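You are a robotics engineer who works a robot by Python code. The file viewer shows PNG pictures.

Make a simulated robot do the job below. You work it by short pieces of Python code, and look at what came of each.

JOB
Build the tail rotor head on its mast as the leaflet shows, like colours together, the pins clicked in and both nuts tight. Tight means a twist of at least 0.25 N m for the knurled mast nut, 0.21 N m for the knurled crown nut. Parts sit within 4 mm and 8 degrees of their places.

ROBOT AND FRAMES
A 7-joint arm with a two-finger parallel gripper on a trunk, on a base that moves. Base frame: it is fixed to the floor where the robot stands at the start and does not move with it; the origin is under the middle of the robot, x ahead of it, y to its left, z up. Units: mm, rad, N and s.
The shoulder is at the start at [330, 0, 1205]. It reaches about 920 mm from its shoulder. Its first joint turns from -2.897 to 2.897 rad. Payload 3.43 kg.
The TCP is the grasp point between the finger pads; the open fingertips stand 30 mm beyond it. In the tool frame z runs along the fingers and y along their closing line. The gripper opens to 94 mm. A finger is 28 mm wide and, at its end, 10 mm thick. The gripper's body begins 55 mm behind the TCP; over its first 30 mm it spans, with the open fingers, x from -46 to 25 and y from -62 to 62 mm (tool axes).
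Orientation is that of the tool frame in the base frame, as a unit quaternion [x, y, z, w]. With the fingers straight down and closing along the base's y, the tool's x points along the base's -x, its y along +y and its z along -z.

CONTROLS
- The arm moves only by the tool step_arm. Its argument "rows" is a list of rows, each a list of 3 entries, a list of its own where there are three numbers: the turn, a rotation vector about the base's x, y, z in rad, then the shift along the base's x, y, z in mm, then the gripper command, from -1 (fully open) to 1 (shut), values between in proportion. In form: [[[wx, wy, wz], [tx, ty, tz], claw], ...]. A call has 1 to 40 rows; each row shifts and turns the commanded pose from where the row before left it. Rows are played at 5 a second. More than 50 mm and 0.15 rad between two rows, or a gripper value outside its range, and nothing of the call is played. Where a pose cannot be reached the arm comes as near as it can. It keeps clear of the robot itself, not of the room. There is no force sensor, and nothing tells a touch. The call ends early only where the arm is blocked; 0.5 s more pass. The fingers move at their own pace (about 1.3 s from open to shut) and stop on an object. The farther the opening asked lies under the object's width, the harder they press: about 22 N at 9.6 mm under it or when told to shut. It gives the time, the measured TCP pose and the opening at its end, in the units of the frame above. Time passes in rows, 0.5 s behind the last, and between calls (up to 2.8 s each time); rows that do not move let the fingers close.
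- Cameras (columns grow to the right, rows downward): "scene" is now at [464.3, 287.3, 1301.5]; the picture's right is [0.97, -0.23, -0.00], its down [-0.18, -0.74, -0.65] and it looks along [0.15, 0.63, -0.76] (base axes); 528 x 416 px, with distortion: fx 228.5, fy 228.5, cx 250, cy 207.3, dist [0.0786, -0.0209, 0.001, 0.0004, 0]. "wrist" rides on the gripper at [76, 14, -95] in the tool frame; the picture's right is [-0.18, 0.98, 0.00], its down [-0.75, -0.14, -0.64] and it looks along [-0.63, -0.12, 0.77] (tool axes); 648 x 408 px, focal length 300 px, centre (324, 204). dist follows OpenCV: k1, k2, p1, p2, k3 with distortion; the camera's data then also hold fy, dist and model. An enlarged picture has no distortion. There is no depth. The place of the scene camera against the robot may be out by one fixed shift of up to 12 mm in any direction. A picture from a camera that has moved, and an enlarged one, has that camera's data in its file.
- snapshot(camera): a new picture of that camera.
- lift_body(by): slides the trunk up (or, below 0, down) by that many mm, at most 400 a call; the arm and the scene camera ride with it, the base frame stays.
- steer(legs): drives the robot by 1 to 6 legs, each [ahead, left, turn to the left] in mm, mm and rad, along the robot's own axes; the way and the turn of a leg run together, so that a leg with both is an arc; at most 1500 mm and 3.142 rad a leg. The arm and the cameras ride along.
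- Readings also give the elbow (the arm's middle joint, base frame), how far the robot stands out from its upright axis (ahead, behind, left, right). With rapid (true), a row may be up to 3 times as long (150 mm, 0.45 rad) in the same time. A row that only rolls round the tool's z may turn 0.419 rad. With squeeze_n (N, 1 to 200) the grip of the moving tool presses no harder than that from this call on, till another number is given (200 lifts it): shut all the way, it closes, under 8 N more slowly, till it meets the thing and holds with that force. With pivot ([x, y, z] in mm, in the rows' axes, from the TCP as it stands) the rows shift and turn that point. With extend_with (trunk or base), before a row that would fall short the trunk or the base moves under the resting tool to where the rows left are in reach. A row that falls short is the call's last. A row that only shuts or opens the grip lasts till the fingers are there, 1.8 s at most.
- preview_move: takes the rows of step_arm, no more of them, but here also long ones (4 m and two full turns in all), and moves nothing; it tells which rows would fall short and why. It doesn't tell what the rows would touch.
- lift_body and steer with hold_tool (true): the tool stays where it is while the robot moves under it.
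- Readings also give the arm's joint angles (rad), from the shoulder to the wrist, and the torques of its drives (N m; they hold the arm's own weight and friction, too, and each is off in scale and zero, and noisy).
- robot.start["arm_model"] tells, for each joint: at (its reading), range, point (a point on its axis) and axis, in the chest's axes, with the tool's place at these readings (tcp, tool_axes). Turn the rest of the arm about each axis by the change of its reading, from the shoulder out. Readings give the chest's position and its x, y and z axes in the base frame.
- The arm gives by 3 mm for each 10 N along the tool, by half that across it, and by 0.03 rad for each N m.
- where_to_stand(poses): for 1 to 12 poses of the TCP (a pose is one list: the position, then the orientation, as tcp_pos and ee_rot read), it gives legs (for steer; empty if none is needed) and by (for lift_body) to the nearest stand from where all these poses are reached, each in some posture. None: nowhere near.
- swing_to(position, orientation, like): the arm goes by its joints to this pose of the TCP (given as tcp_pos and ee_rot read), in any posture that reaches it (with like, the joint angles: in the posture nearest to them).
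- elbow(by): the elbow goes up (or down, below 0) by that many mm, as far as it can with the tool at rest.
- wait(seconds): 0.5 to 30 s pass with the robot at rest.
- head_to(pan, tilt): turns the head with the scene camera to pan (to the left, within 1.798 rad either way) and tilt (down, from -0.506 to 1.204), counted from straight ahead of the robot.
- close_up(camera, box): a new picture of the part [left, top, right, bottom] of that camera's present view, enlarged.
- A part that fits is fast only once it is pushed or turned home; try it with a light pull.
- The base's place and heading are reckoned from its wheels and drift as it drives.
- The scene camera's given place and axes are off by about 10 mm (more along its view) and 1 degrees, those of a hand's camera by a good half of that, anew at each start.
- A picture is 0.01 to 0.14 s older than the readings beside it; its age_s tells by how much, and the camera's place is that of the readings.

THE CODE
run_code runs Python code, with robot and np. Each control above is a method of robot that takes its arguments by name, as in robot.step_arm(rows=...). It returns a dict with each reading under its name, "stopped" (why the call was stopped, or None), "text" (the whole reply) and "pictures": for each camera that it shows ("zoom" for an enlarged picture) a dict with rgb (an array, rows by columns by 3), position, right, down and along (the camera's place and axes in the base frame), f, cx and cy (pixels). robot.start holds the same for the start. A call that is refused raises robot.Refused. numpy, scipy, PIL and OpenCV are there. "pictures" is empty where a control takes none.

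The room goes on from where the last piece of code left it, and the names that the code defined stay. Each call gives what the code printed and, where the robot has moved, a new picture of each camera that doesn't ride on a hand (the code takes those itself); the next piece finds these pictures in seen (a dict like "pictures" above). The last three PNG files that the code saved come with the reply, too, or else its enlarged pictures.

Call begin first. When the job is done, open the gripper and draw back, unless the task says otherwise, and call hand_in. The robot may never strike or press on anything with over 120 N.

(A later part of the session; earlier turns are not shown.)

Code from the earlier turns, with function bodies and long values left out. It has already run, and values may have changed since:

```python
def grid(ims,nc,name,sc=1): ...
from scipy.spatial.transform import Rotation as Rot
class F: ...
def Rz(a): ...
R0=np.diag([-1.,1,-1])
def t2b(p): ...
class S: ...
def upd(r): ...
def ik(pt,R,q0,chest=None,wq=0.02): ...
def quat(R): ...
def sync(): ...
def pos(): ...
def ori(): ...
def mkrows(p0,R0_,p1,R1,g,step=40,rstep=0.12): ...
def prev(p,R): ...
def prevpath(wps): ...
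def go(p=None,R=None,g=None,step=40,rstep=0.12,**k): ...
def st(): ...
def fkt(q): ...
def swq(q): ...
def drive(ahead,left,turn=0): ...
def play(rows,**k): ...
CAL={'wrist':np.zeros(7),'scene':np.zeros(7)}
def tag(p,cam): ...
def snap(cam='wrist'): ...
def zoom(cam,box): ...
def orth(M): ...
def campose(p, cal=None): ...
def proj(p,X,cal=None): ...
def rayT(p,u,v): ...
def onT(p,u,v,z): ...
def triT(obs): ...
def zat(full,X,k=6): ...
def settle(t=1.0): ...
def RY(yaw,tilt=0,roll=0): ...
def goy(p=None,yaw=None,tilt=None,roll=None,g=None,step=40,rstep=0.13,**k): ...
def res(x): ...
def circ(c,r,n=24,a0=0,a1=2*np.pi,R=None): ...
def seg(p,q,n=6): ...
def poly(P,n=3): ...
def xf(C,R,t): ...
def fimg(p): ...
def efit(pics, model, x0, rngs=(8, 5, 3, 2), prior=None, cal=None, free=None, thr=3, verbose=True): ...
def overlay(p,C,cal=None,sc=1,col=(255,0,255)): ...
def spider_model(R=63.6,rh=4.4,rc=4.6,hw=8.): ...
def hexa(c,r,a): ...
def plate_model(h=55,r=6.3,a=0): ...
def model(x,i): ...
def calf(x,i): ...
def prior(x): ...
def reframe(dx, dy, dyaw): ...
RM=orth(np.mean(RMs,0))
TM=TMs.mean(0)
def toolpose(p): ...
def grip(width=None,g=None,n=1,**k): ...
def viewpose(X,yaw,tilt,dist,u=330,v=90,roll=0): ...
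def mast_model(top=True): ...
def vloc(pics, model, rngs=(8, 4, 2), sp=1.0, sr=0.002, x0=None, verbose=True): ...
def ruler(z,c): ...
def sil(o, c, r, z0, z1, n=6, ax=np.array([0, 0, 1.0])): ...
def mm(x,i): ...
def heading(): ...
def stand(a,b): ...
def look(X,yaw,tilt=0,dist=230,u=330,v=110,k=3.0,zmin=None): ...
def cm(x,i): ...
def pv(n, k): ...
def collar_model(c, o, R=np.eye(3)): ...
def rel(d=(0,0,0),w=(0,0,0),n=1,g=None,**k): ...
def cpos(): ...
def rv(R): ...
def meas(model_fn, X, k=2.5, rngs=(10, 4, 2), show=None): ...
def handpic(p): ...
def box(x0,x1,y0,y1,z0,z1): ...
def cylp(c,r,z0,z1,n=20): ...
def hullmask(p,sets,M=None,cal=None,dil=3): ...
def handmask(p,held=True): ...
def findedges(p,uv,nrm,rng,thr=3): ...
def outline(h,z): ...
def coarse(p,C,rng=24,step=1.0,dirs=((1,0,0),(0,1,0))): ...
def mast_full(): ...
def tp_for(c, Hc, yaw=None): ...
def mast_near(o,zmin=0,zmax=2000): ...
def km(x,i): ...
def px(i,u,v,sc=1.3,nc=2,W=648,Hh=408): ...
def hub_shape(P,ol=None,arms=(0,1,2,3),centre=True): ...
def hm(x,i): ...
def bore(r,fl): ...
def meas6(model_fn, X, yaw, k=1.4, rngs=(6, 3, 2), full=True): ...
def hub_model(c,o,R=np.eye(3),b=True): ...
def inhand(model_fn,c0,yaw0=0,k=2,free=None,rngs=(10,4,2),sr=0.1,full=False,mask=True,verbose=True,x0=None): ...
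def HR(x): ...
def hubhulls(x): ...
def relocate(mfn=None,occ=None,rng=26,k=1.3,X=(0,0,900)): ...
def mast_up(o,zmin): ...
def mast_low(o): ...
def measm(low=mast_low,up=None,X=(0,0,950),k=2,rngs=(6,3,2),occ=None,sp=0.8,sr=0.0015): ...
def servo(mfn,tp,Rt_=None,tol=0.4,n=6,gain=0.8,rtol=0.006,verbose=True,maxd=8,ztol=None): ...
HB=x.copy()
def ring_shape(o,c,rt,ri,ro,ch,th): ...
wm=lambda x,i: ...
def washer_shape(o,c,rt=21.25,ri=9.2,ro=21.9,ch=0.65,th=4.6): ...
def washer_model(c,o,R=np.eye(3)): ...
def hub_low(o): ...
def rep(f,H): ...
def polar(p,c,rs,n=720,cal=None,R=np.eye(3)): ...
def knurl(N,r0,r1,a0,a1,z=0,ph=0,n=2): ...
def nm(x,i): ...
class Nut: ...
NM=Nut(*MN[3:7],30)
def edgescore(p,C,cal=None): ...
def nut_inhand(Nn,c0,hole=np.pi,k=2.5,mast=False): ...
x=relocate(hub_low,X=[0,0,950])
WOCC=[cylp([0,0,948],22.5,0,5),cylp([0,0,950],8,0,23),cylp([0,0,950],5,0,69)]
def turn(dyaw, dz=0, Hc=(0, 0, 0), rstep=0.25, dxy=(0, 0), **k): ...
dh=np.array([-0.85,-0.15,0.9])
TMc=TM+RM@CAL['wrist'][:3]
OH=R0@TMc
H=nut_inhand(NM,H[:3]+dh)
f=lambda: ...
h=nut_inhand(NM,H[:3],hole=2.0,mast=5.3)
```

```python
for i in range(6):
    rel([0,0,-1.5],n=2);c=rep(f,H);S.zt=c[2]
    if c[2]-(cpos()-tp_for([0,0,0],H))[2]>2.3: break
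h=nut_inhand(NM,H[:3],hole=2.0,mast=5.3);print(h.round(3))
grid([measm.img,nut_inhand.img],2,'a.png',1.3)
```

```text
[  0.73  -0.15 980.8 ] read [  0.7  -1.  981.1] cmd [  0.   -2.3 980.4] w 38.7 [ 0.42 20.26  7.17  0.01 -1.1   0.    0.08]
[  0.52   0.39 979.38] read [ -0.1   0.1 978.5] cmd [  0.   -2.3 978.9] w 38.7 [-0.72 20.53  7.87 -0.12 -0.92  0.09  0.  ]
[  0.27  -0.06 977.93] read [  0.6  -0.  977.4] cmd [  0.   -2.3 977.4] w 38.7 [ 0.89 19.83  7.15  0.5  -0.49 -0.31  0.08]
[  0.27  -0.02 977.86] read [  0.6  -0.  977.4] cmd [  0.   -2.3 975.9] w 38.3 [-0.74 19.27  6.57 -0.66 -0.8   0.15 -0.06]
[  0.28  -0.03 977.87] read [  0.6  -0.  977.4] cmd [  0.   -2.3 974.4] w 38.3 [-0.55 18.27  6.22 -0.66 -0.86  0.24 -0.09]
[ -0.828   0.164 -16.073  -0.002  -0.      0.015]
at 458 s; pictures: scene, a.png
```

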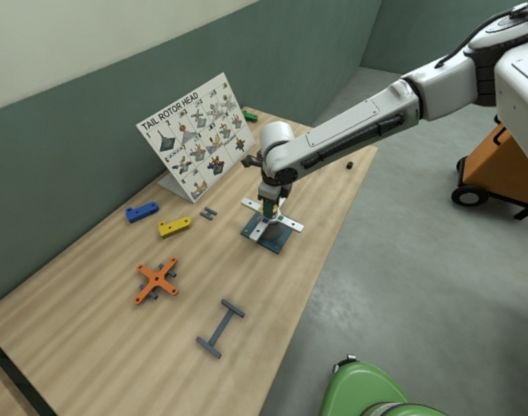

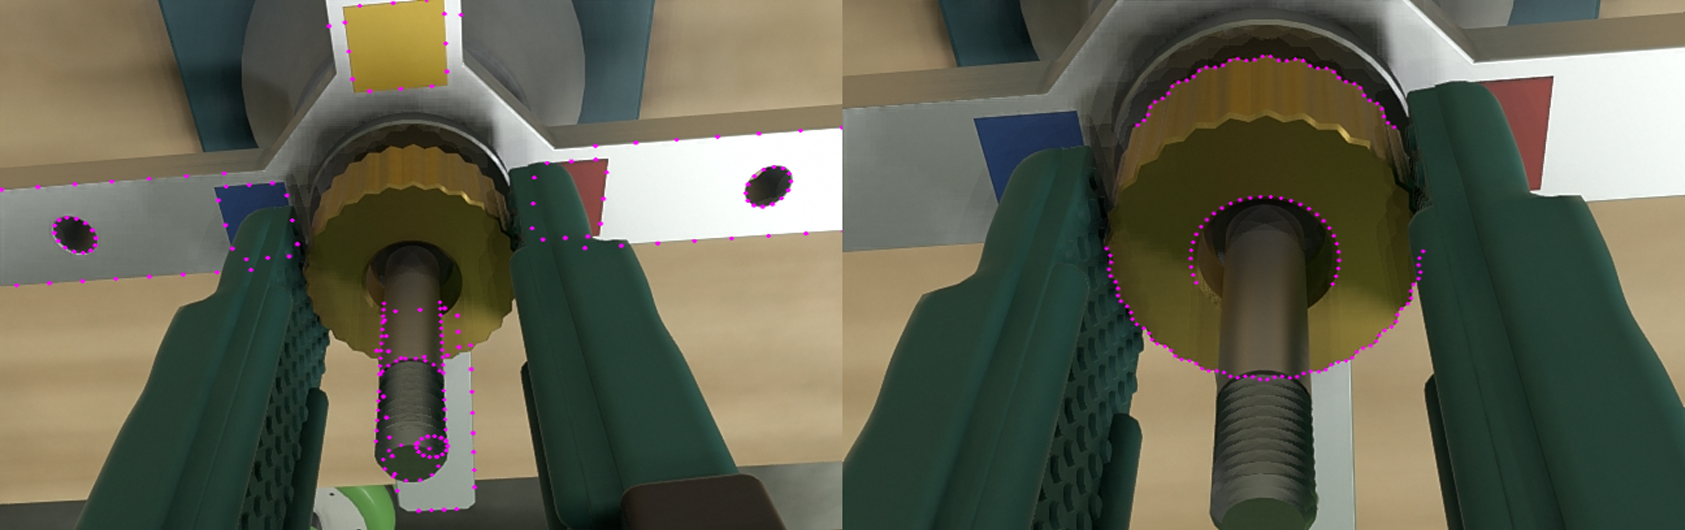

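```python
H=h.copy();rel([0,0,1.5])
def nutstate(Nn=NM,mast=5.3):
    P,R=f();h=nut_inhand(Nn,H[:3],hole=2.0,mast=mast);c=P+R@R0@h[:3];S.zt=c[2]
    ty=Rot.from_matrix(R@R0).as_euler('ZYX')[0];ty+=2*np.pi*np.round((S.yaw-ty)/(2*np.pi));cy=Rot.from_matrix(Rz(-F.psi)@S.cRb@R0).as_euler('ZYX')[0];cy+=2*np.pi*np.round((S.yaw-cy)/(2*np.pi))
    print('yaw %.3f lag %.4f'%(ty,ty-cy),'nut',c.round(2),'hand',h.round(3),'tcp-cmd',(P-cpos()).round(1),'w',S.w,'t7',S.tau[6],'q7',S.q[6]);nutstate.P=P;nutstate.ty=ty;return c,h
for i in range(6):
    turn(-0.9,-0.3,H,rstep=0.14);c,h=nutstate()
    if abs(h[5]-H[5])%(2*np.pi/30)>0.06 and abs(h[5]-H[5])%(2*np.pi/30)<0.15: print('slip?');break
grid([measm.img,nut_inhand.img],2,'a.png',1.3)
```

```text
yaw 2.353 lag 0.0019 nut [  0.42  -0.6  977.16] hand [ -0.747   0.14  -16.144   0.      0.004   0.029] tcp-cmd [-0.3  1.7  1.7] w 38.3 t7 0.03 q7 -1.758
yaw 1.451 lag 0.0004 nut [ -0.2   -0.65 977.4 ] hand [ -0.644   0.133 -15.978   0.      0.024   0.026] tcp-cmd [-1.   1.5  2.1] w 38.6 t7 0.07 q7 -0.922
yaw 0.546 lag -0.0050 nut [ -0.72  -0.23 976.91] hand [ -0.74    0.16  -16.226   0.     -0.002   0.031] tcp-cmd [-1.5  2.1  2.1] w 38.6 t7 0.1 q7 -0.093
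yaw -0.352 lag -0.0030 nut [ -0.77   0.5  976.84] hand [ -0.805   0.168 -16.18    0.002  -0.005   0.037] tcp-cmd [-1.5  2.8  2.3] w 38.6 t7 0.02 q7 0.716
yaw -1.255 lag -0.0060 nut [ -0.11   0.96 976.66] hand [ -0.805   0.112 -16.305  -0.007  -0.005   0.032] tcp-cmd [-0.8  3.2  2.5] w 38.6 t7 0.07 q7 1.491
yaw -2.149 lag -0.0002 nut [  0.49   0.51 975.96] hand [ -0.751   0.086 -16.422   0.005  -0.005   0.039] tcp-cmd [-0.2  2.8  2.2] w 38.6 t7 0.1 q7 2.365
at 469 s; pictures: scene, a.png
```

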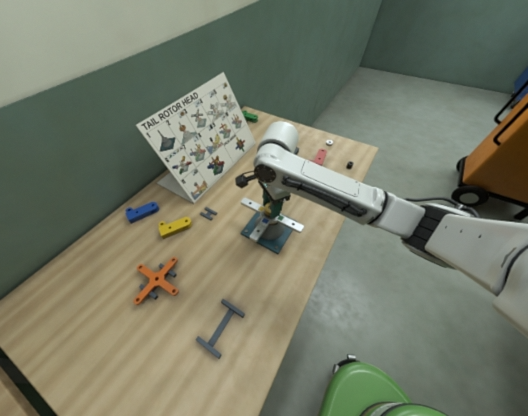

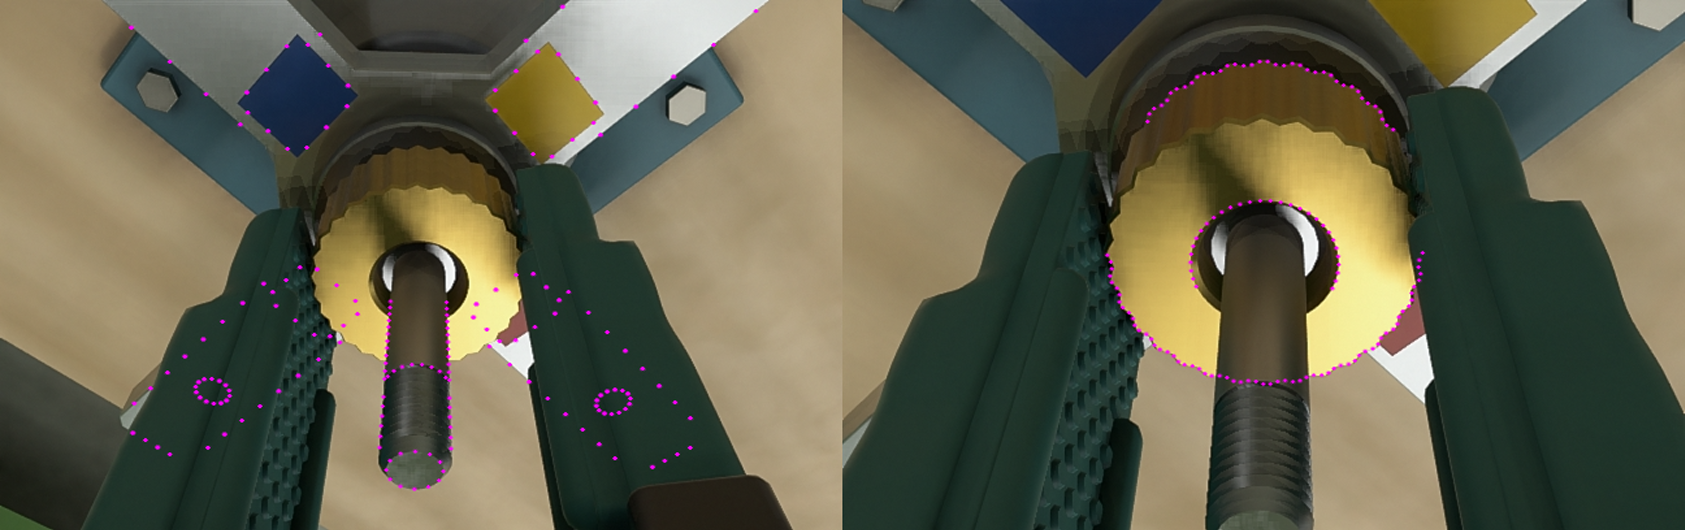

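```python
rel([0,0,4.5],n=2);c,h=nutstate()
rel([0,0,-2.5])
def regrip(Nn,zc,open_w,dz,y0=3.3,mast=5.3):
    global H
    grip(open_w);S.held=[cylp([0,0,-dz],Nn.r1+1,-Nn.h-1,0)]
    turn(y0-S.yaw,0,(0,0,0),rstep=0.4);settle(0.5)
    servo(f,[0,0,zc+dz],tol=0.5,ztol=0.7,rtol=0.008,n=5,verbose=False);print('  regrip',servo.e.round(2))
    grip(0);H=np.array([0,0,-dz,0,0,0.]);c,h=nutstate(Nn,mast);H=h.copy();return c
if c[2]<977.3:
    for k in range(2):
        c=regrip(NM,c[2],52,16.5)
        for i in range(3):
            turn(-1.85,-0.5,(0,0,0),rstep=0.2);c,h=nutstate()
grid([measm.img,nut_inhand.img],2,'a.png',1.3)
```

```text
yaw -2.154 lag -0.0054 nut [  0.48   0.5  975.96] hand [ -0.755   0.084 -16.422   0.005  -0.006   0.038] tcp-cmd [-0.2  2.7 -2.3] w 38.6 t7 0.06 q7 2.368
  regrip [-0.38 -0.03 -0.18]
yaw 3.297 lag -0.0043 nut [  0.91  -0.01 976.43] hand [ -0.552   0.155 -15.767   0.003  -0.003   0.034] tcp-cmd [0.2 1.9 2.9] w 39.3 t7 0.06 q7 -2.602
yaw 1.443 lag -0.0079 nut [ -0.24  -0.61 976.12] hand [ -0.405   0.098 -15.675  -0.001   0.023   0.033] tcp-cmd [-0.2  1.6  3. ] w 39.3 t7 0.03 q7 -0.855
yaw -0.405 lag -0.0059 nut [ -0.71   0.5  975.39] hand [ -0.552   0.14  -15.872   0.002  -0.007   0.041] tcp-cmd [-0.3  2.   2.9] w 39.3 t7 -0.03 q7 0.846
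yaw -2.256 lag -0.0068 nut [  0.48   0.48 974.6 ] hand [ -0.439   0.105 -16.09    0.003  -0.002   0.039] tcp-cmd [-0.1  2.   2.9] w 39.3 t7 0.04 q7 2.503
  regrip [-0.19  0.33  0.55]
yaw 3.293 lag -0.0082 nut [  0.88  -0.04 975.03] hand [ -0.825   0.127 -15.401   0.005   0.001   0.145] tcp-cmd [0.4 1.9 3.5] w 38.5 t7 -0.05 q7 -2.59
yaw 1.444 lag -0.0066 nut [ -0.26  -0.66 974.71] hand [ -0.741   0.107 -15.264   0.002   0.018   0.143] tcp-cmd [0.3 2.  3.6] w 38.5 t7 -0.01 q7 -0.852
yaw -0.411 lag -0.0116 nut [ -0.71   0.51 974.04] hand [ -0.784   0.154 -15.528   0.002   0.001   0.148] tcp-cmd [0.3 2.  3.7] w 38.5 t7 0.08 q7 0.85
yaw -2.255 lag -0.0062 nut [  0.49   0.46 973.32] hand [ -0.7     0.118 -15.716   0.001   0.      0.147] tcp-cmd [0.3 2.  3.6] w 38.5 t7 0.1 q7 2.447
at 501 s; pictures: scene, a.png
```

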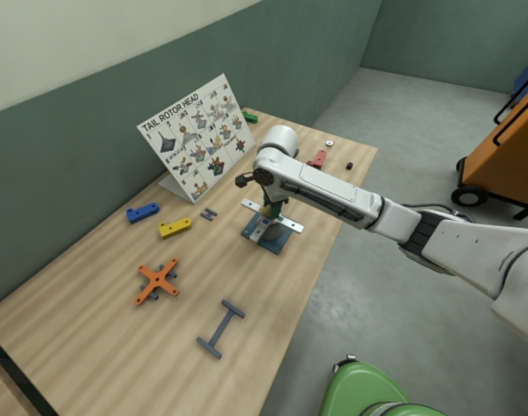

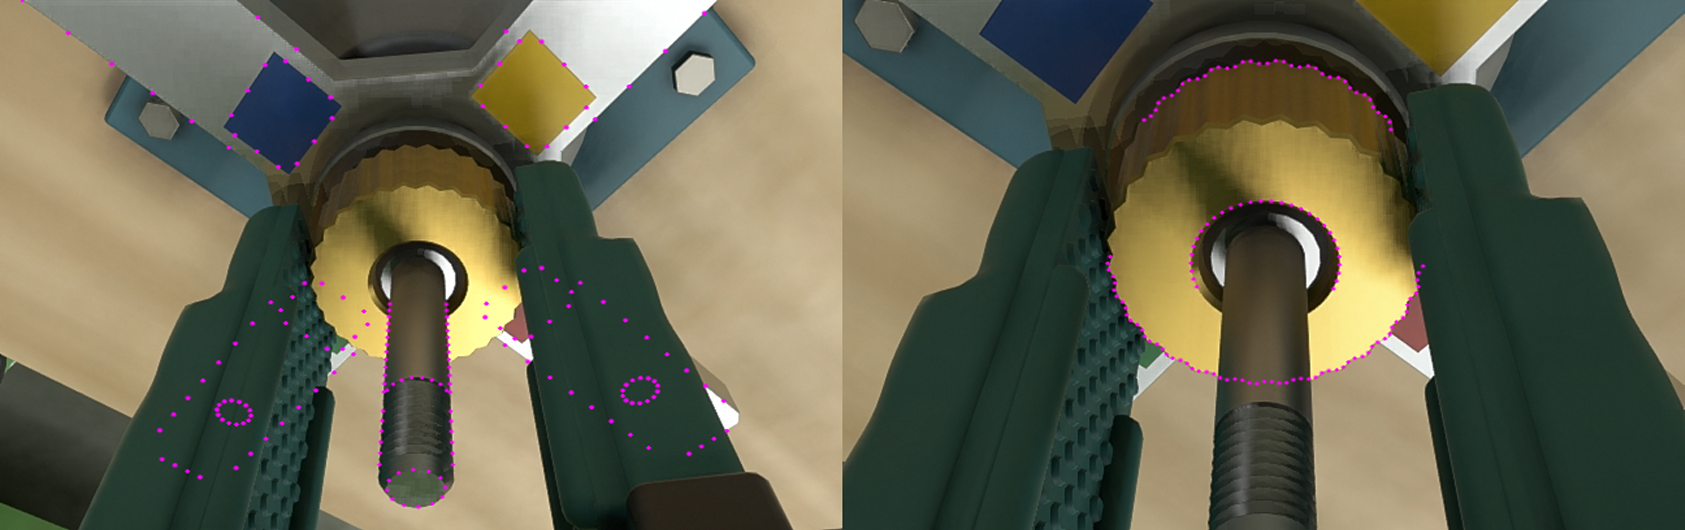

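```python
def t7(n=6):
    v=[S.tau[6]]
    for i in range(n-1): settle(0.5);v.append(S.tau[6])
    return np.mean(v)
def dph(a,b,N): p=2*np.pi/N;return (a-b+p/2)%p-p/2
rel(squeeze_n=10)
done=False
for k in range(4):
    c=regrip(NM,c[2]+0.2,52,16.3);ph=H[5]
    for i in range(6):
        turn(-0.93,-0.22,(0,0,0),rstep=0.2);c,h=nutstate()
        d=dph(h[5],ph,30);ph=h[5]
        if abs(d)>0.025 or abs(S.tau[6])>0.2: done=True;print('change',d,t7());break
    if done: break
grid([measm.img,nut_inhand.img],2,'a.png',1.3)
```

```text
regrip [ 0.09 -0.24 -0.08]
yaw 3.293 lag -0.0083 nut [  0.83  -0.03 973.68] hand [ -1.381   0.148 -16.816   0.005  -0.      0.039] tcp-cmd [-0.2  2.1  6.3] w 39.7 t7 0.05 q7 -2.585
yaw 2.368 lag -0.0028 nut [  0.43  -0.59 973.26] hand [ -1.384   0.125 -16.82    0.001   0.001   0.038] tcp-cmd [-0.1  2.7  6.1] w 39.7 t7 0.04 q7 -1.712
yaw 1.434 lag -0.0070 nut [ -0.28  -0.63 973.33] hand [ -1.23    0.103 -16.718  -0.002   0.021   0.033] tcp-cmd [0.3 2.8 6.3] w 39.7 t7 0.03 q7 -0.833
yaw 0.502 lag -0.0092 nut [ -0.77  -0.21 972.98] hand [ -1.132   0.124 -17.013   0.005   0.      0.042] tcp-cmd [0.6 2.5 6.5] w 39.7 t7 0.1 q7 0.023
yaw -0.432 lag -0.0134 nut [ -0.67   0.51 972.72] hand [ -0.783   0.169 -16.921  -0.002  -0.002   0.055] tcp-cmd [0.3 2.2 6.3] w 39.7 t7 0.13 q7 0.866
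yaw -1.358 lag -0.0087 nut [ -0.04   0.93 972.59] hand [ -0.261   0.165 -17.194  -0.007   0.      0.071] tcp-cmd [0.1 2.9 6.7] w 39.7 t7 -0.01 q7 1.686
yaw -2.288 lag -0.0088 nut [  0.54   0.48 972.07] hand [ -0.386   0.131 -17.184  -0.002  -0.006   0.076] tcp-cmd [0.4 2.4 6.4] w 39.7 t7 0.01 q7 2.477
  regrip [ 0.36 -0.04 -0.44]
yaw 3.293 lag -0.0085 nut [  0.89  -0.04 972.45] hand [ -1.02    0.141 -16.95    0.004  -0.001   0.147] tcp-cmd [-0.3  2.1  7.4] w 39.6 t7 -0.01 q7 -2.604
yaw 2.366 lag -0.0051 nut [  0.42  -0.58 971.86] hand [ -1.01    0.125 -17.025   0.      0.004   0.152] tcp-cmd [-0.4  2.4  7.1] w 39.6 t7 0.02 q7 -1.737
yaw 1.431 lag -0.0101 nut [ -0.21  -0.64 972.11] hand [ -0.883   0.104 -16.8     0.002   0.031   0.15 ] tcp-cmd [-0.2  2.3  7.3] w 39.6 t7 0.03 q7 -0.874
yaw 0.504 lag -0.0072 nut [ -0.8   -0.24 971.75] hand [ -0.185   0.148 -17.302  -0.     -0.003   0.045] tcp-cmd [-0.7  1.9  7.7] w 38.4 t7 0.03 q7 -0.019
change 0.10393553820471745 -0.010000000000000002
at 531 s; pictures: scene, a.png
```

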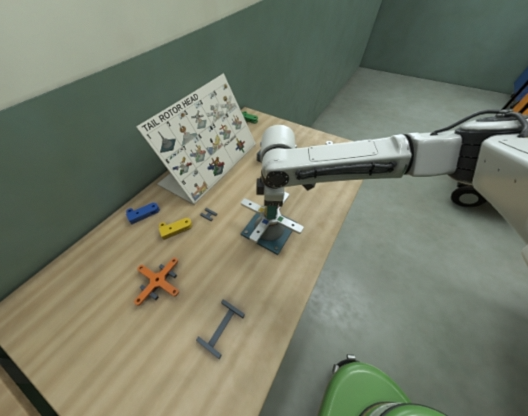

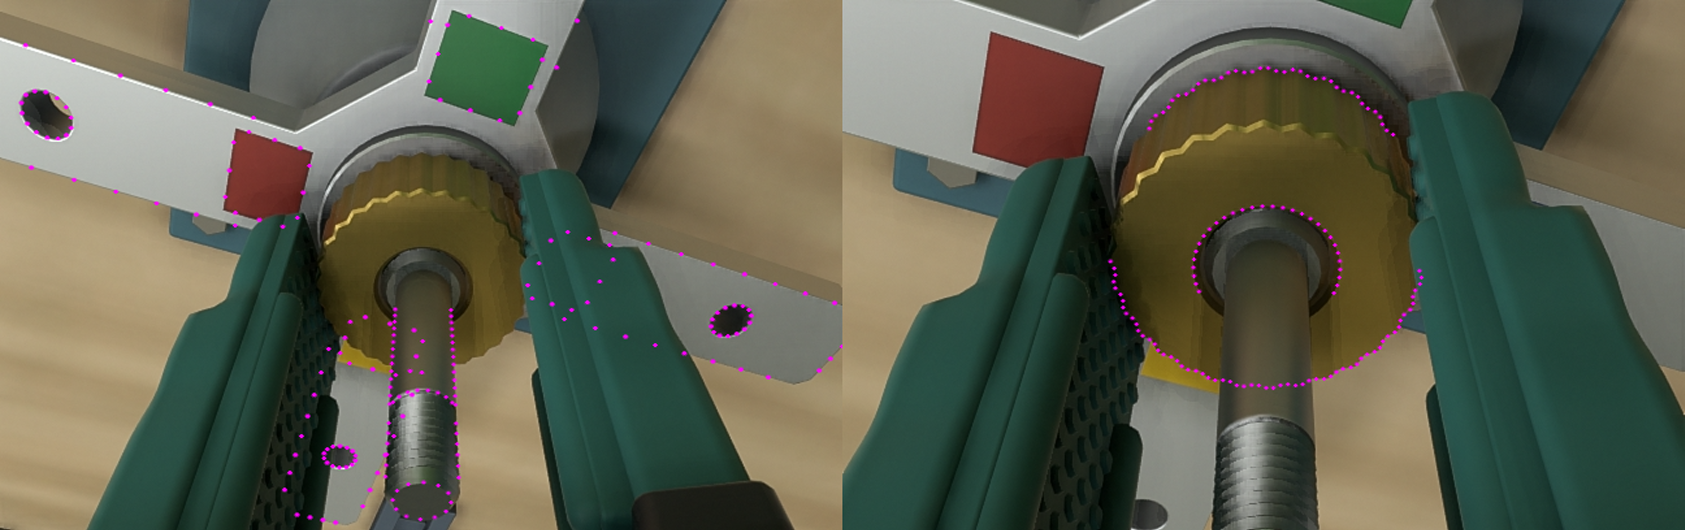

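```python
rel(squeeze_n=15)
def rundown(Nn,open_w,dz,step=0.6,pitch=1.5,ymin=-2.3,nmax=30,mast=5.3,tl=0.15):
    global c,h,H
    ph=h[5]
    for i in range(nmax):
        if S.yaw-step<ymin-0.05: c=regrip(Nn,c[2]+0.2,open_w,dz,mast=mast);ph=H[5]
        turn(-step,-pitch*step/2/np.pi,(0,0,0),rstep=0.2);c,h=nutstate(Nn,mast)
        d=dph(h[5],ph,Nn.N);ph=h[5]
        if abs(d)>0.03 or abs(S.tau[6])>tl:
            t=t7();print('change',round(d,3),round(t,3))
            if abs(t)>tl-0.03: return True
    return False
print(rundown(NM,52,16.3,nmax=22))
grid([measm.img,nut_inhand.img],2,'a.png',1.3)
```

```text
yaw -0.094 lag -0.0046 nut [ -0.81   0.25 971.64] hand [ -0.194   0.137 -17.301   0.001  -0.005   0.046] tcp-cmd [-0.8  2.3  7.7] w 38.4 t7 0.06 q7 0.522
yaw -0.697 lag -0.0082 nut [ -0.52   0.63 971.36] hand [ -0.218   0.151 -17.247   0.004  -0.005   0.047] tcp-cmd [-0.6  2.5  7.5] w 38.4 t7 0.06 q7 1.066
yaw -1.296 lag -0.0074 nut [ -0.11   0.95 971.37] hand [ -0.147   0.105 -17.451  -0.006  -0.004   0.041] tcp-cmd [-0.3  2.9  7.9] w 38.4 t7 0.05 q7 1.583
yaw -1.898 lag -0.0089 nut [  0.39   0.79 971.06] hand [ -0.2     0.11  -17.397   0.001  -0.007   0.045] tcp-cmd [0.  2.7 7.7] w 38.5 t7 0.01 q7 2.101
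  regrip [-0.13 -0.2  -0.54]
yaw 3.298 lag -0.0099 nut [  0.86  -0.04 971.18] hand [ -0.428   0.12  -17.169   0.006  -0.004   0.081] tcp-cmd [0.  2.2 8.8] w 38.6 t7 0.07 q7 -2.608
yaw 2.695 lag -0.0123 nut [  0.56  -0.41 970.71] hand [ -0.634   0.1   -17.301   0.001  -0.004   0.064] tcp-cmd [-0.5  2.2  8.6] w 38.0 t7 0.0 q7 -2.039
yaw 2.094 lag -0.0135 nut [  0.22  -0.71 971.17] hand [ -0.587   0.132 -17.034   0.005   0.017   0.065] tcp-cmd [-0.4  2.1  8.9] w 38.0 t7 -0.03 q7 -1.473
yaw 1.497 lag -0.0104 nut [ -0.2   -0.66 971.06] hand [ -0.587   0.105 -17.011   0.002   0.02    0.06 ] tcp-cmd [-0.5  2.2  8.9] w 38.0 t7 0.01 q7 -0.913
yaw 0.896 lag -0.0116 nut [ -0.57  -0.46 970.58] hand [ -0.617   0.141 -17.32    0.001  -0.      0.062] tcp-cmd [-0.4  2.2  8.9] w 38.0 t7 0.05 q7 -0.365
yaw 0.300 lag -0.0080 nut [ -0.81  -0.05 970.48] hand [ -0.71    0.147 -17.303   0.     -0.006   0.061] tcp-cmd [-0.4  2.2  8.9] w 38.5 t7 0.07 q7 0.185
yaw -0.302 lag -0.0095 nut [ -0.75   0.44 970.32] hand [ -0.72    0.145 -17.292   0.001  -0.007   0.061] tcp-cmd [-0.5  2.3  8.9] w 38.5 t7 0.03 q7 0.726
yaw -0.897 lag -0.0050 nut [ -0.4    0.76 970.12] hand [ -0.749   0.157 -17.207   0.001  -0.004   0.059] tcp-cmd [-0.4  2.2  8.7] w 38.5 t7 0.1 q7 1.251
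yaw -1.498 lag -0.0056 nut [  0.12   0.9  970.16] hand [ -0.948   0.111 -17.869  -0.001  -0.004   0.191] tcp-cmd [-0.3  2.1  9.6] w 39.3 t7 0.25 q7 1.775
change -0.078 0.112
yaw -2.099 lag -0.0061 nut [  0.46   0.6  969.86] hand [ -0.723   0.106 -17.989   0.007  -0.003   0.149] tcp-cmd [-0.3  2.2  9.5] w 39.7 t7 0.23 q7 2.293
change -0.042 0.125
True
at 558 s; pictures: scene, a.png
```

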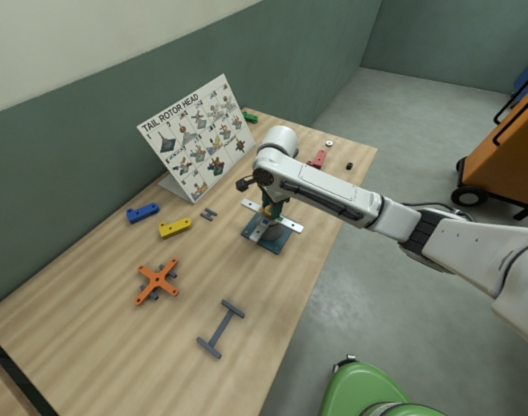

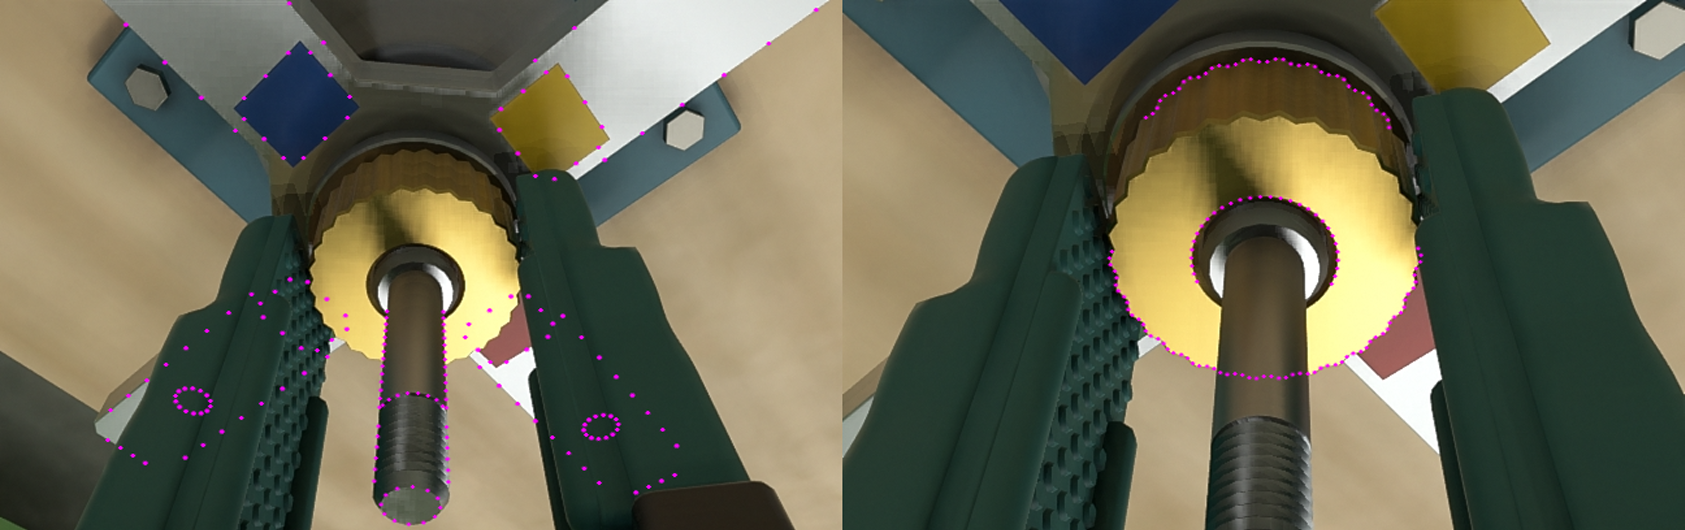

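```python
grip(52);rel(squeeze_n=200)
c=regrip(NM,970.0,52,15.8,y0=1.2);print('zero',t7(8))
def tighten(Nn,steps,mast=5.3):
    global c,h
    a0=nutstate.ty+h[5];tot=0
    for s_ in steps:
        turn(-s_,0,(0,0,0),rstep=0.2);t=S.tau[6]
        P,R=f();h=nut_inhand(Nn,H[:3],hole=2.0,mast=mast);ty=Rot.from_matrix(R@R0).as_euler('ZYX')[0]
        a=ty+h[5];d=dph(a+s_/2,a0,Nn.N)-s_/2;a0=a;tot+=d;nutstate.ty=ty
        print('step',s_,'nut turned %.3f total %.3f'%(d,tot),'t7',t,'w',S.w,'hand',h[:3].round(2))
h=H.copy();tighten(NM,[0.07]*14)
```

```text
regrip [0.13 0.18 0.1 ]
yaw 1.200 lag -0.0079 nut [ -0.39  -0.6  969.92] hand [ -0.379   0.129 -15.35   -0.003   0.001   0.201] tcp-cmd [0.1 2.7 9.3] w 38.6 t7 0.11 q7 -0.635
zero 0.12375
step 0.07 nut turned -0.057 total -0.057 t7 0.49 w 38.6 hand [ -0.38   0.15 -15.42]
step 0.07 nut turned -0.064 total -0.120 t7 0.49 w 38.4 hand [ -0.46   0.13 -15.41]
step 0.07 nut turned -0.001 total -0.121 t7 0.4 w 39.3 hand [ -0.59   0.16 -15.32]
step 0.07 nut turned 0.000 total -0.121 t7 0.31 w 39.4 hand [  0.04   0.19 -15.31]
step 0.07 nut turned -0.001 total -0.122 t7 0.28 w 39.6 hand [  0.33   0.15 -15.44]
step 0.07 nut turned -0.000 total -0.123 t7 0.18 w 39.6 hand [ -0.02   0.14 -15.38]
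step 0.07 nut turned -0.002 total -0.124 t7 0.15 w 39.3 hand [ -0.03   0.17 -15.37]
step 0.07 nut turned 0.004 total -0.120 t7 0.06 w 38.6 hand [ -0.05   0.16 -15.35]
step 0.07 nut turned -0.007 total -0.127 t7 0.45 w 38.5 hand [ -0.34   0.15 -15.32]
step 0.07 nut turned -0.057 total -0.185 t7 0.5 w 38.5 hand [ -0.31   0.15 -15.29]
step 0.07 nut turned -0.064 total -0.248 t7 0.54 w 38.5 hand [ -0.37   0.13 -15.32]
step 0.07 nut turned -0.060 total -0.308 t7 0.4 w 38.5 hand [ -0.37   0.15 -15.32]
step 0.07 nut turned -0.002 total -0.310 t7 0.37 w 38.9 hand [ -0.63   0.15 -15.52]
step 0.07 nut turned -0.001 total -0.311 t7 0.32 w 39.3 hand [ -0.3    0.19 -15.41]
at 577 s; pictures: scene, 1239_zoom.png, 1242_zoom.png, 1244_zoom.png
```

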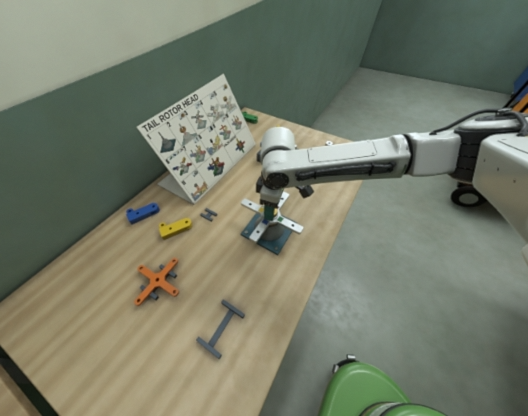

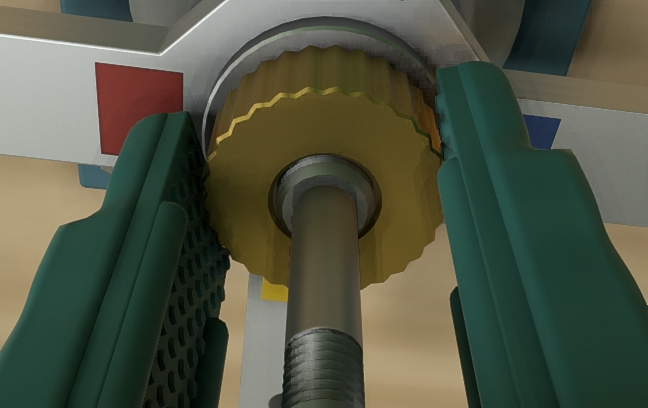

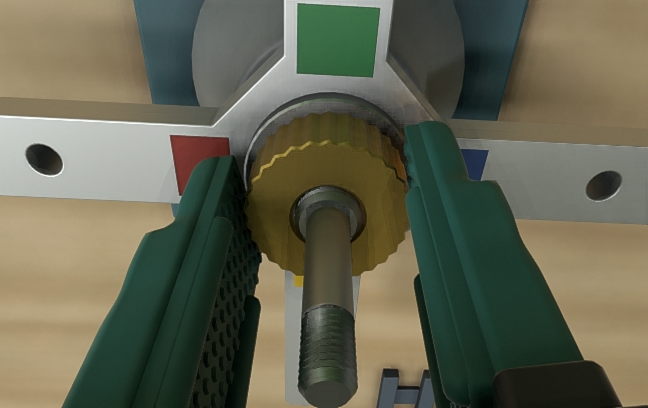

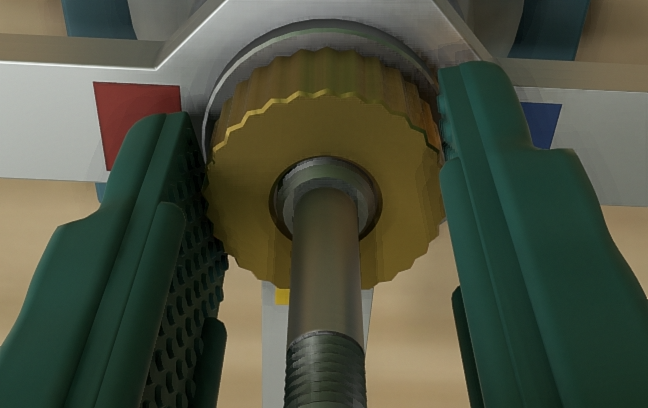

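```python
grip(52);print('unloaded',t7(8));grip(60);S.held=[]
rel([0,0,100],n=4)
def survey_hub(yaws=(0.785,-0.785,2.356),zup=975,extra=()):
    V=[];cs=[];off=[]
    for yaw in yaws:
        w,z=look([0,0,947],yaw,0,270,330,150,1.5,zmin=1062)
        P,R=measm(up=lambda o:mast_up(o,zup),X=[0,0,960],k=1.6,rngs=(10,4,2),occ=hubhulls(np.r_[0,0,947.6,0,0,0])+list(extra));handmask(z);hullmask(z,WOCC+[cylp([0,0,953],20,0,17)]+list(extra),z['mask'],cal=measm.c);V.append(z);cs.append(measm.c);off.append(P-toolpose(w)[0])
    x=efit(V,lambda x,i:hub_model(x[:3],None,HR(x),False),HB,cal=lambda x,i:cs[i]);print(x.round(4),np.round(off,2))
    survey_hub.ims=[overlay(V[i],hub_model(x[:3],None,HR(x),False),cs[i]) for i in range(len(V))];return x,np.mean(off,0)
x,off=survey_hub()
s=snap('scene');grid(survey_hub.ims+[zat(s,[0,0,950],6)['rgb']],2,'a.png',1.3)
```

```text
unloaded 0.0225
fit n 493 / 552 med 0.29 inl 0.95
[ -0.3443   0.2342 947.9191   0.0003   0.0016  -0.0123] [[ 0.14  0.24 -0.47]
 [ 1.75 -1.6  -1.66]
 [-0.23  0.07 -0.96]]
at 596 s; pictures: scene, a.png
```

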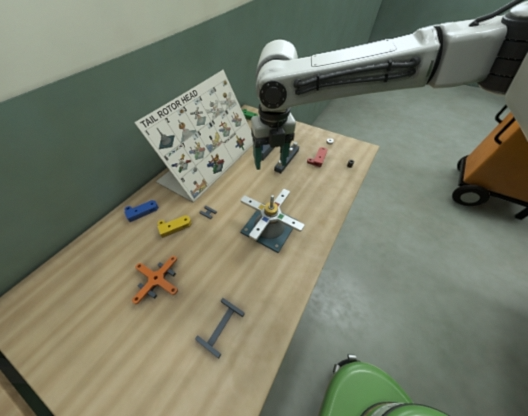

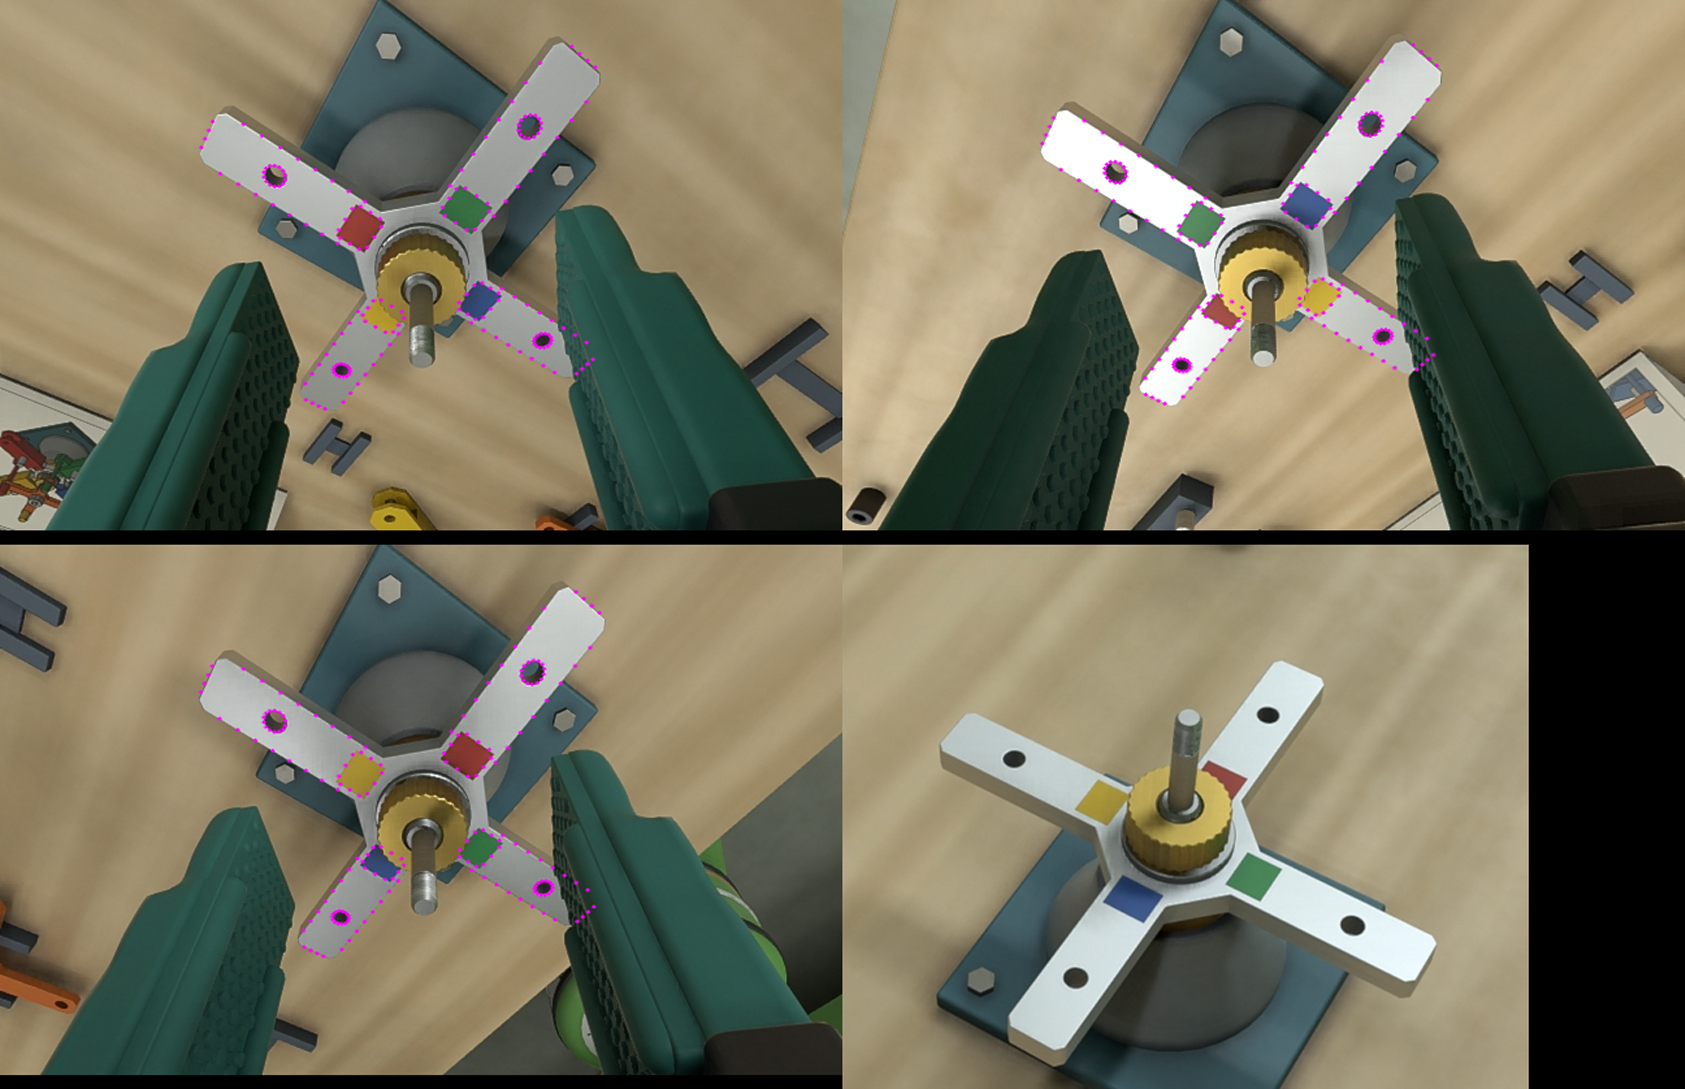

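```python
HB=x.copy();reframe(-off[0]*0.5,-off[1]*0.5,0)
grip(94);goy([150,190,1100],0.5)
YC=np.array([263,172,883.])
V=[look(YC,yaw,tilt,dist,330,v,2) for yaw,tilt,dist,v in ((0.3,0,250,150),(-1.2,-0.35,250,130),(-0.5,0.4,250,130))];st()
grid([v[1]['rgb'] for v in V]+[V[0][0]['rgb']],2,'a.png',1.4)
```

```text
pos [ 277.47  171.76 1038.4 ] err [-1.36  3.4   9.32] [-0.0021 -0.0077 -0.0191] w 93.5 q [ 0.3   1.32 -1.44  0.38  1.58 -1.7   0.59] elbow [  21.  208. 1312.] chest [-334.  279. 1402.]
at 611 s; pictures: scene, a.png
```

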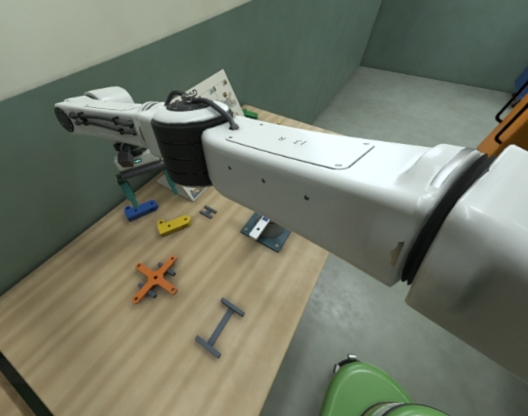

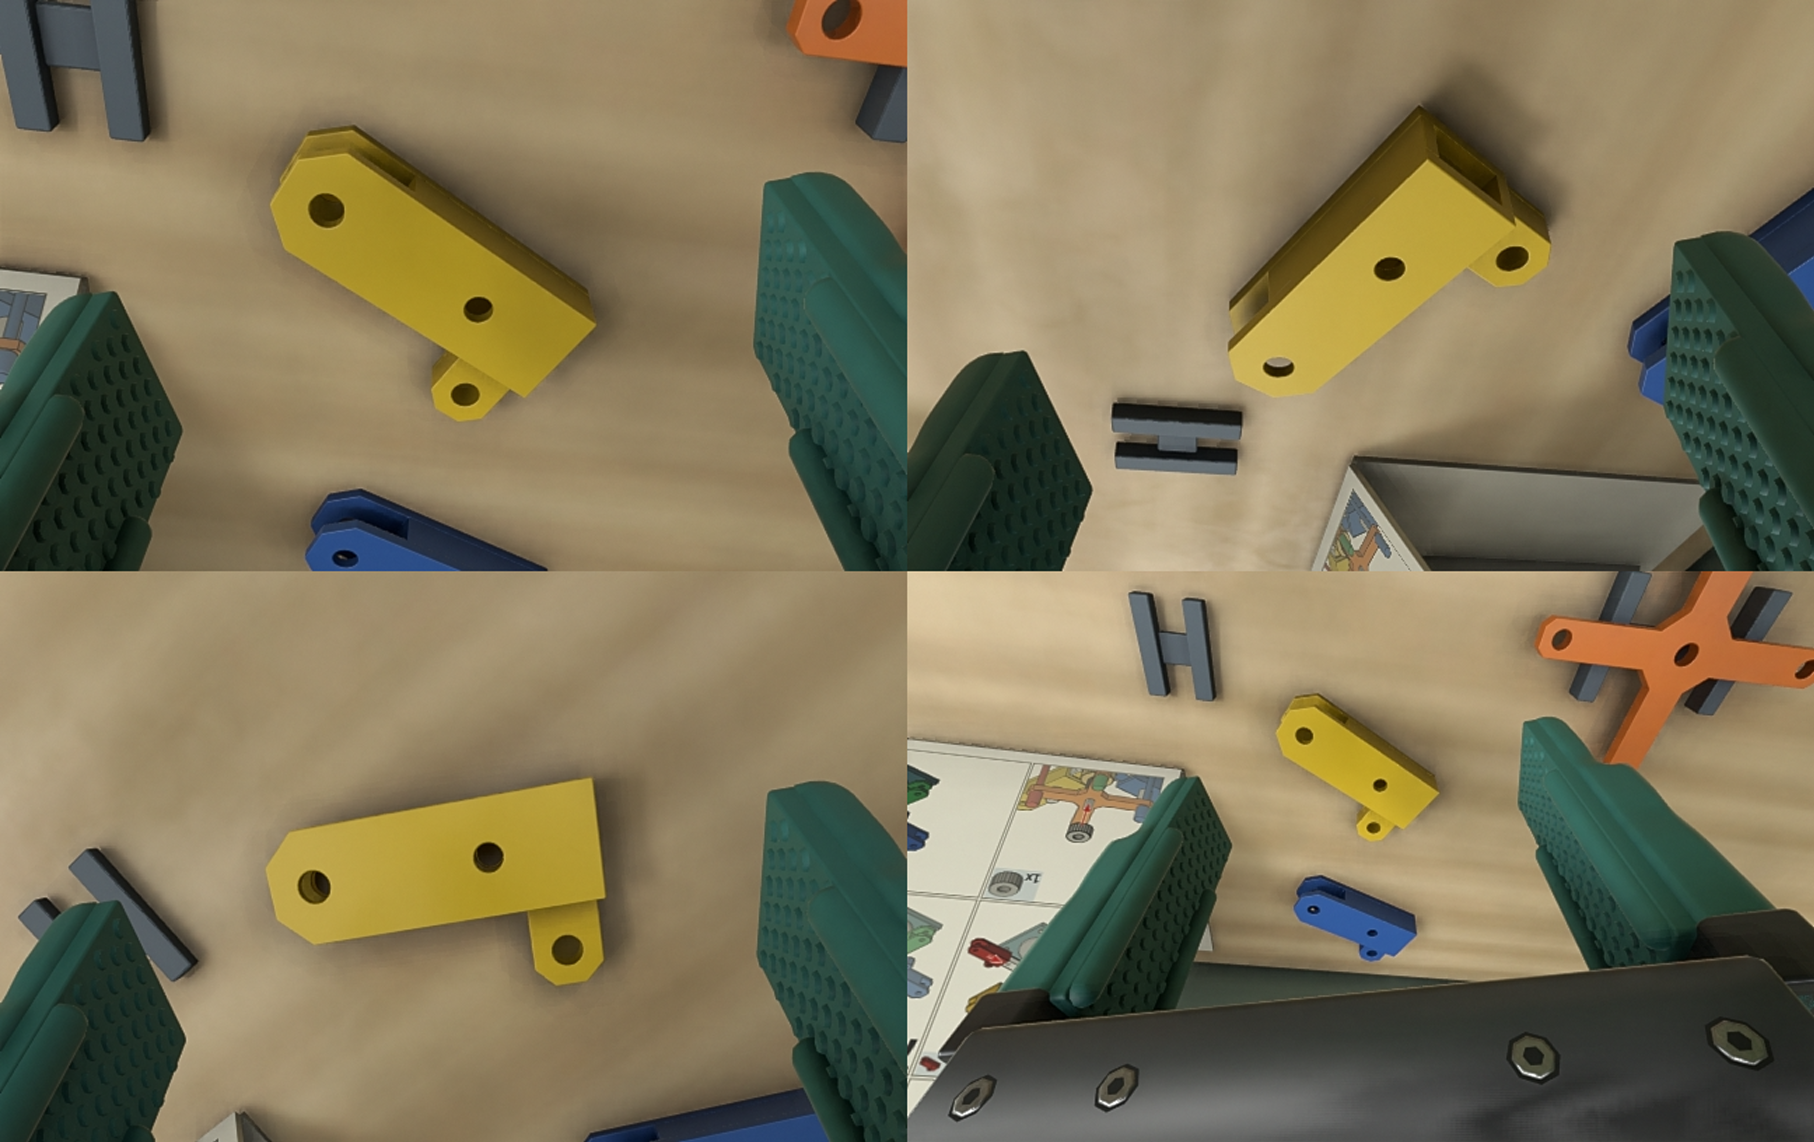

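```python
def resync():
    w=snap();P,R=toolpose(w);S.cp=t2b((P+pos())/2);S.cRb=Rz(F.psi)@R
resync()
pics=[v[1] for v in V]
def T3(*uv): return triT([(pics[i],*px(i,*q,sc=1.4)) for i,q in enumerate(uv) if q])
pin,e=T3((478,309),(1390,269),(488,857));fork,e2=T3((326,211),(1278,366),(314,886));horn,e3=T3((465,395),(1512,259),(568,950));print(pin,e,fork,e2,horn,e3)
gy=np.arctan2(*(fork-pin)[1::-1]);L=lambda X:(Rz(-gy)@(X-pin)).round(1)
print(gy,L(fork),L(horn))
for n,q in dict(c1=(591,778),c2=(605,898),f1=(290,832),f2=(267,868),f3=(278,918),f4=(315,944)).items(): print(n,L(onT(pics[2],*px(2,*q,sc=1.4),pin[2])))
for n,q in dict(h1=(528,912),h2=(535,968),h3=(556,985),h4=(587,980),h5=(604,958),h6=(598,900)).items(): print(n,L(onT(pics[2],*px(2,*q,sc=1.4),horn[2])))
print('bottom corner',L(T3((587,291),(1420,106),None)[0]))
goy([200,220,1050],-0.9,0)
w,z=look(pin+Rz(gy)@[-33,0,-10],gy+0.12,-0.75,190,330,130,3.5);st();SV=(w,z)
grid([z['rgb']],1,'a.png',2)
```

```text
[269.55 180.08 883.51] [0.07, 0.27, 0.33] [242.65 133.38 883.54] [0.45, 0.33, 0.27] [308.18 181.16 874.99] [0.14, 0.14, 0.21]
-2.0933946712854894 [53.9 -0.   0. ] [-20.2  32.9  -8.5]
c1 [-32.2 -17.4   0. ]
c2 [-32.5  17.2   0. ]
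f1 [ 58. -17.   0.]
f2 [67.4 -7.8  0. ]
f3 [67.4  7.6  0. ]
f4 [57.6 17.4  0. ]
h1 [-9.2 19.  -8.5]
h2 [-9.  37.  -8.5]
h3 [-14.9  43.5  -8.5]
h4 [-24.8  43.3  -8.5]
h5 [-30.9  37.   -8.5]
h6 [-31.   18.7  -8.5]
bottom corner [-33.1 -16.9 -22.1]
STOPPED None | ['out of reach, approached as far as the arm can: row 13 (row 13: the arm is stretched; short by 12.0 mm and 0.087 rad)']
pos [292.29 263.03 949.7 ] err [ 0.09 -0.44  0.  ] [ 0.001  -0.0016  0.0004] w 93.5 q [-0.03  1.15 -1.8   0.39  1.14 -1.5   2.35] elbow [  -2.  328. 1242.] chest [-335.  279. 1403.]
at 618 s; pictures: scene, a.png
```

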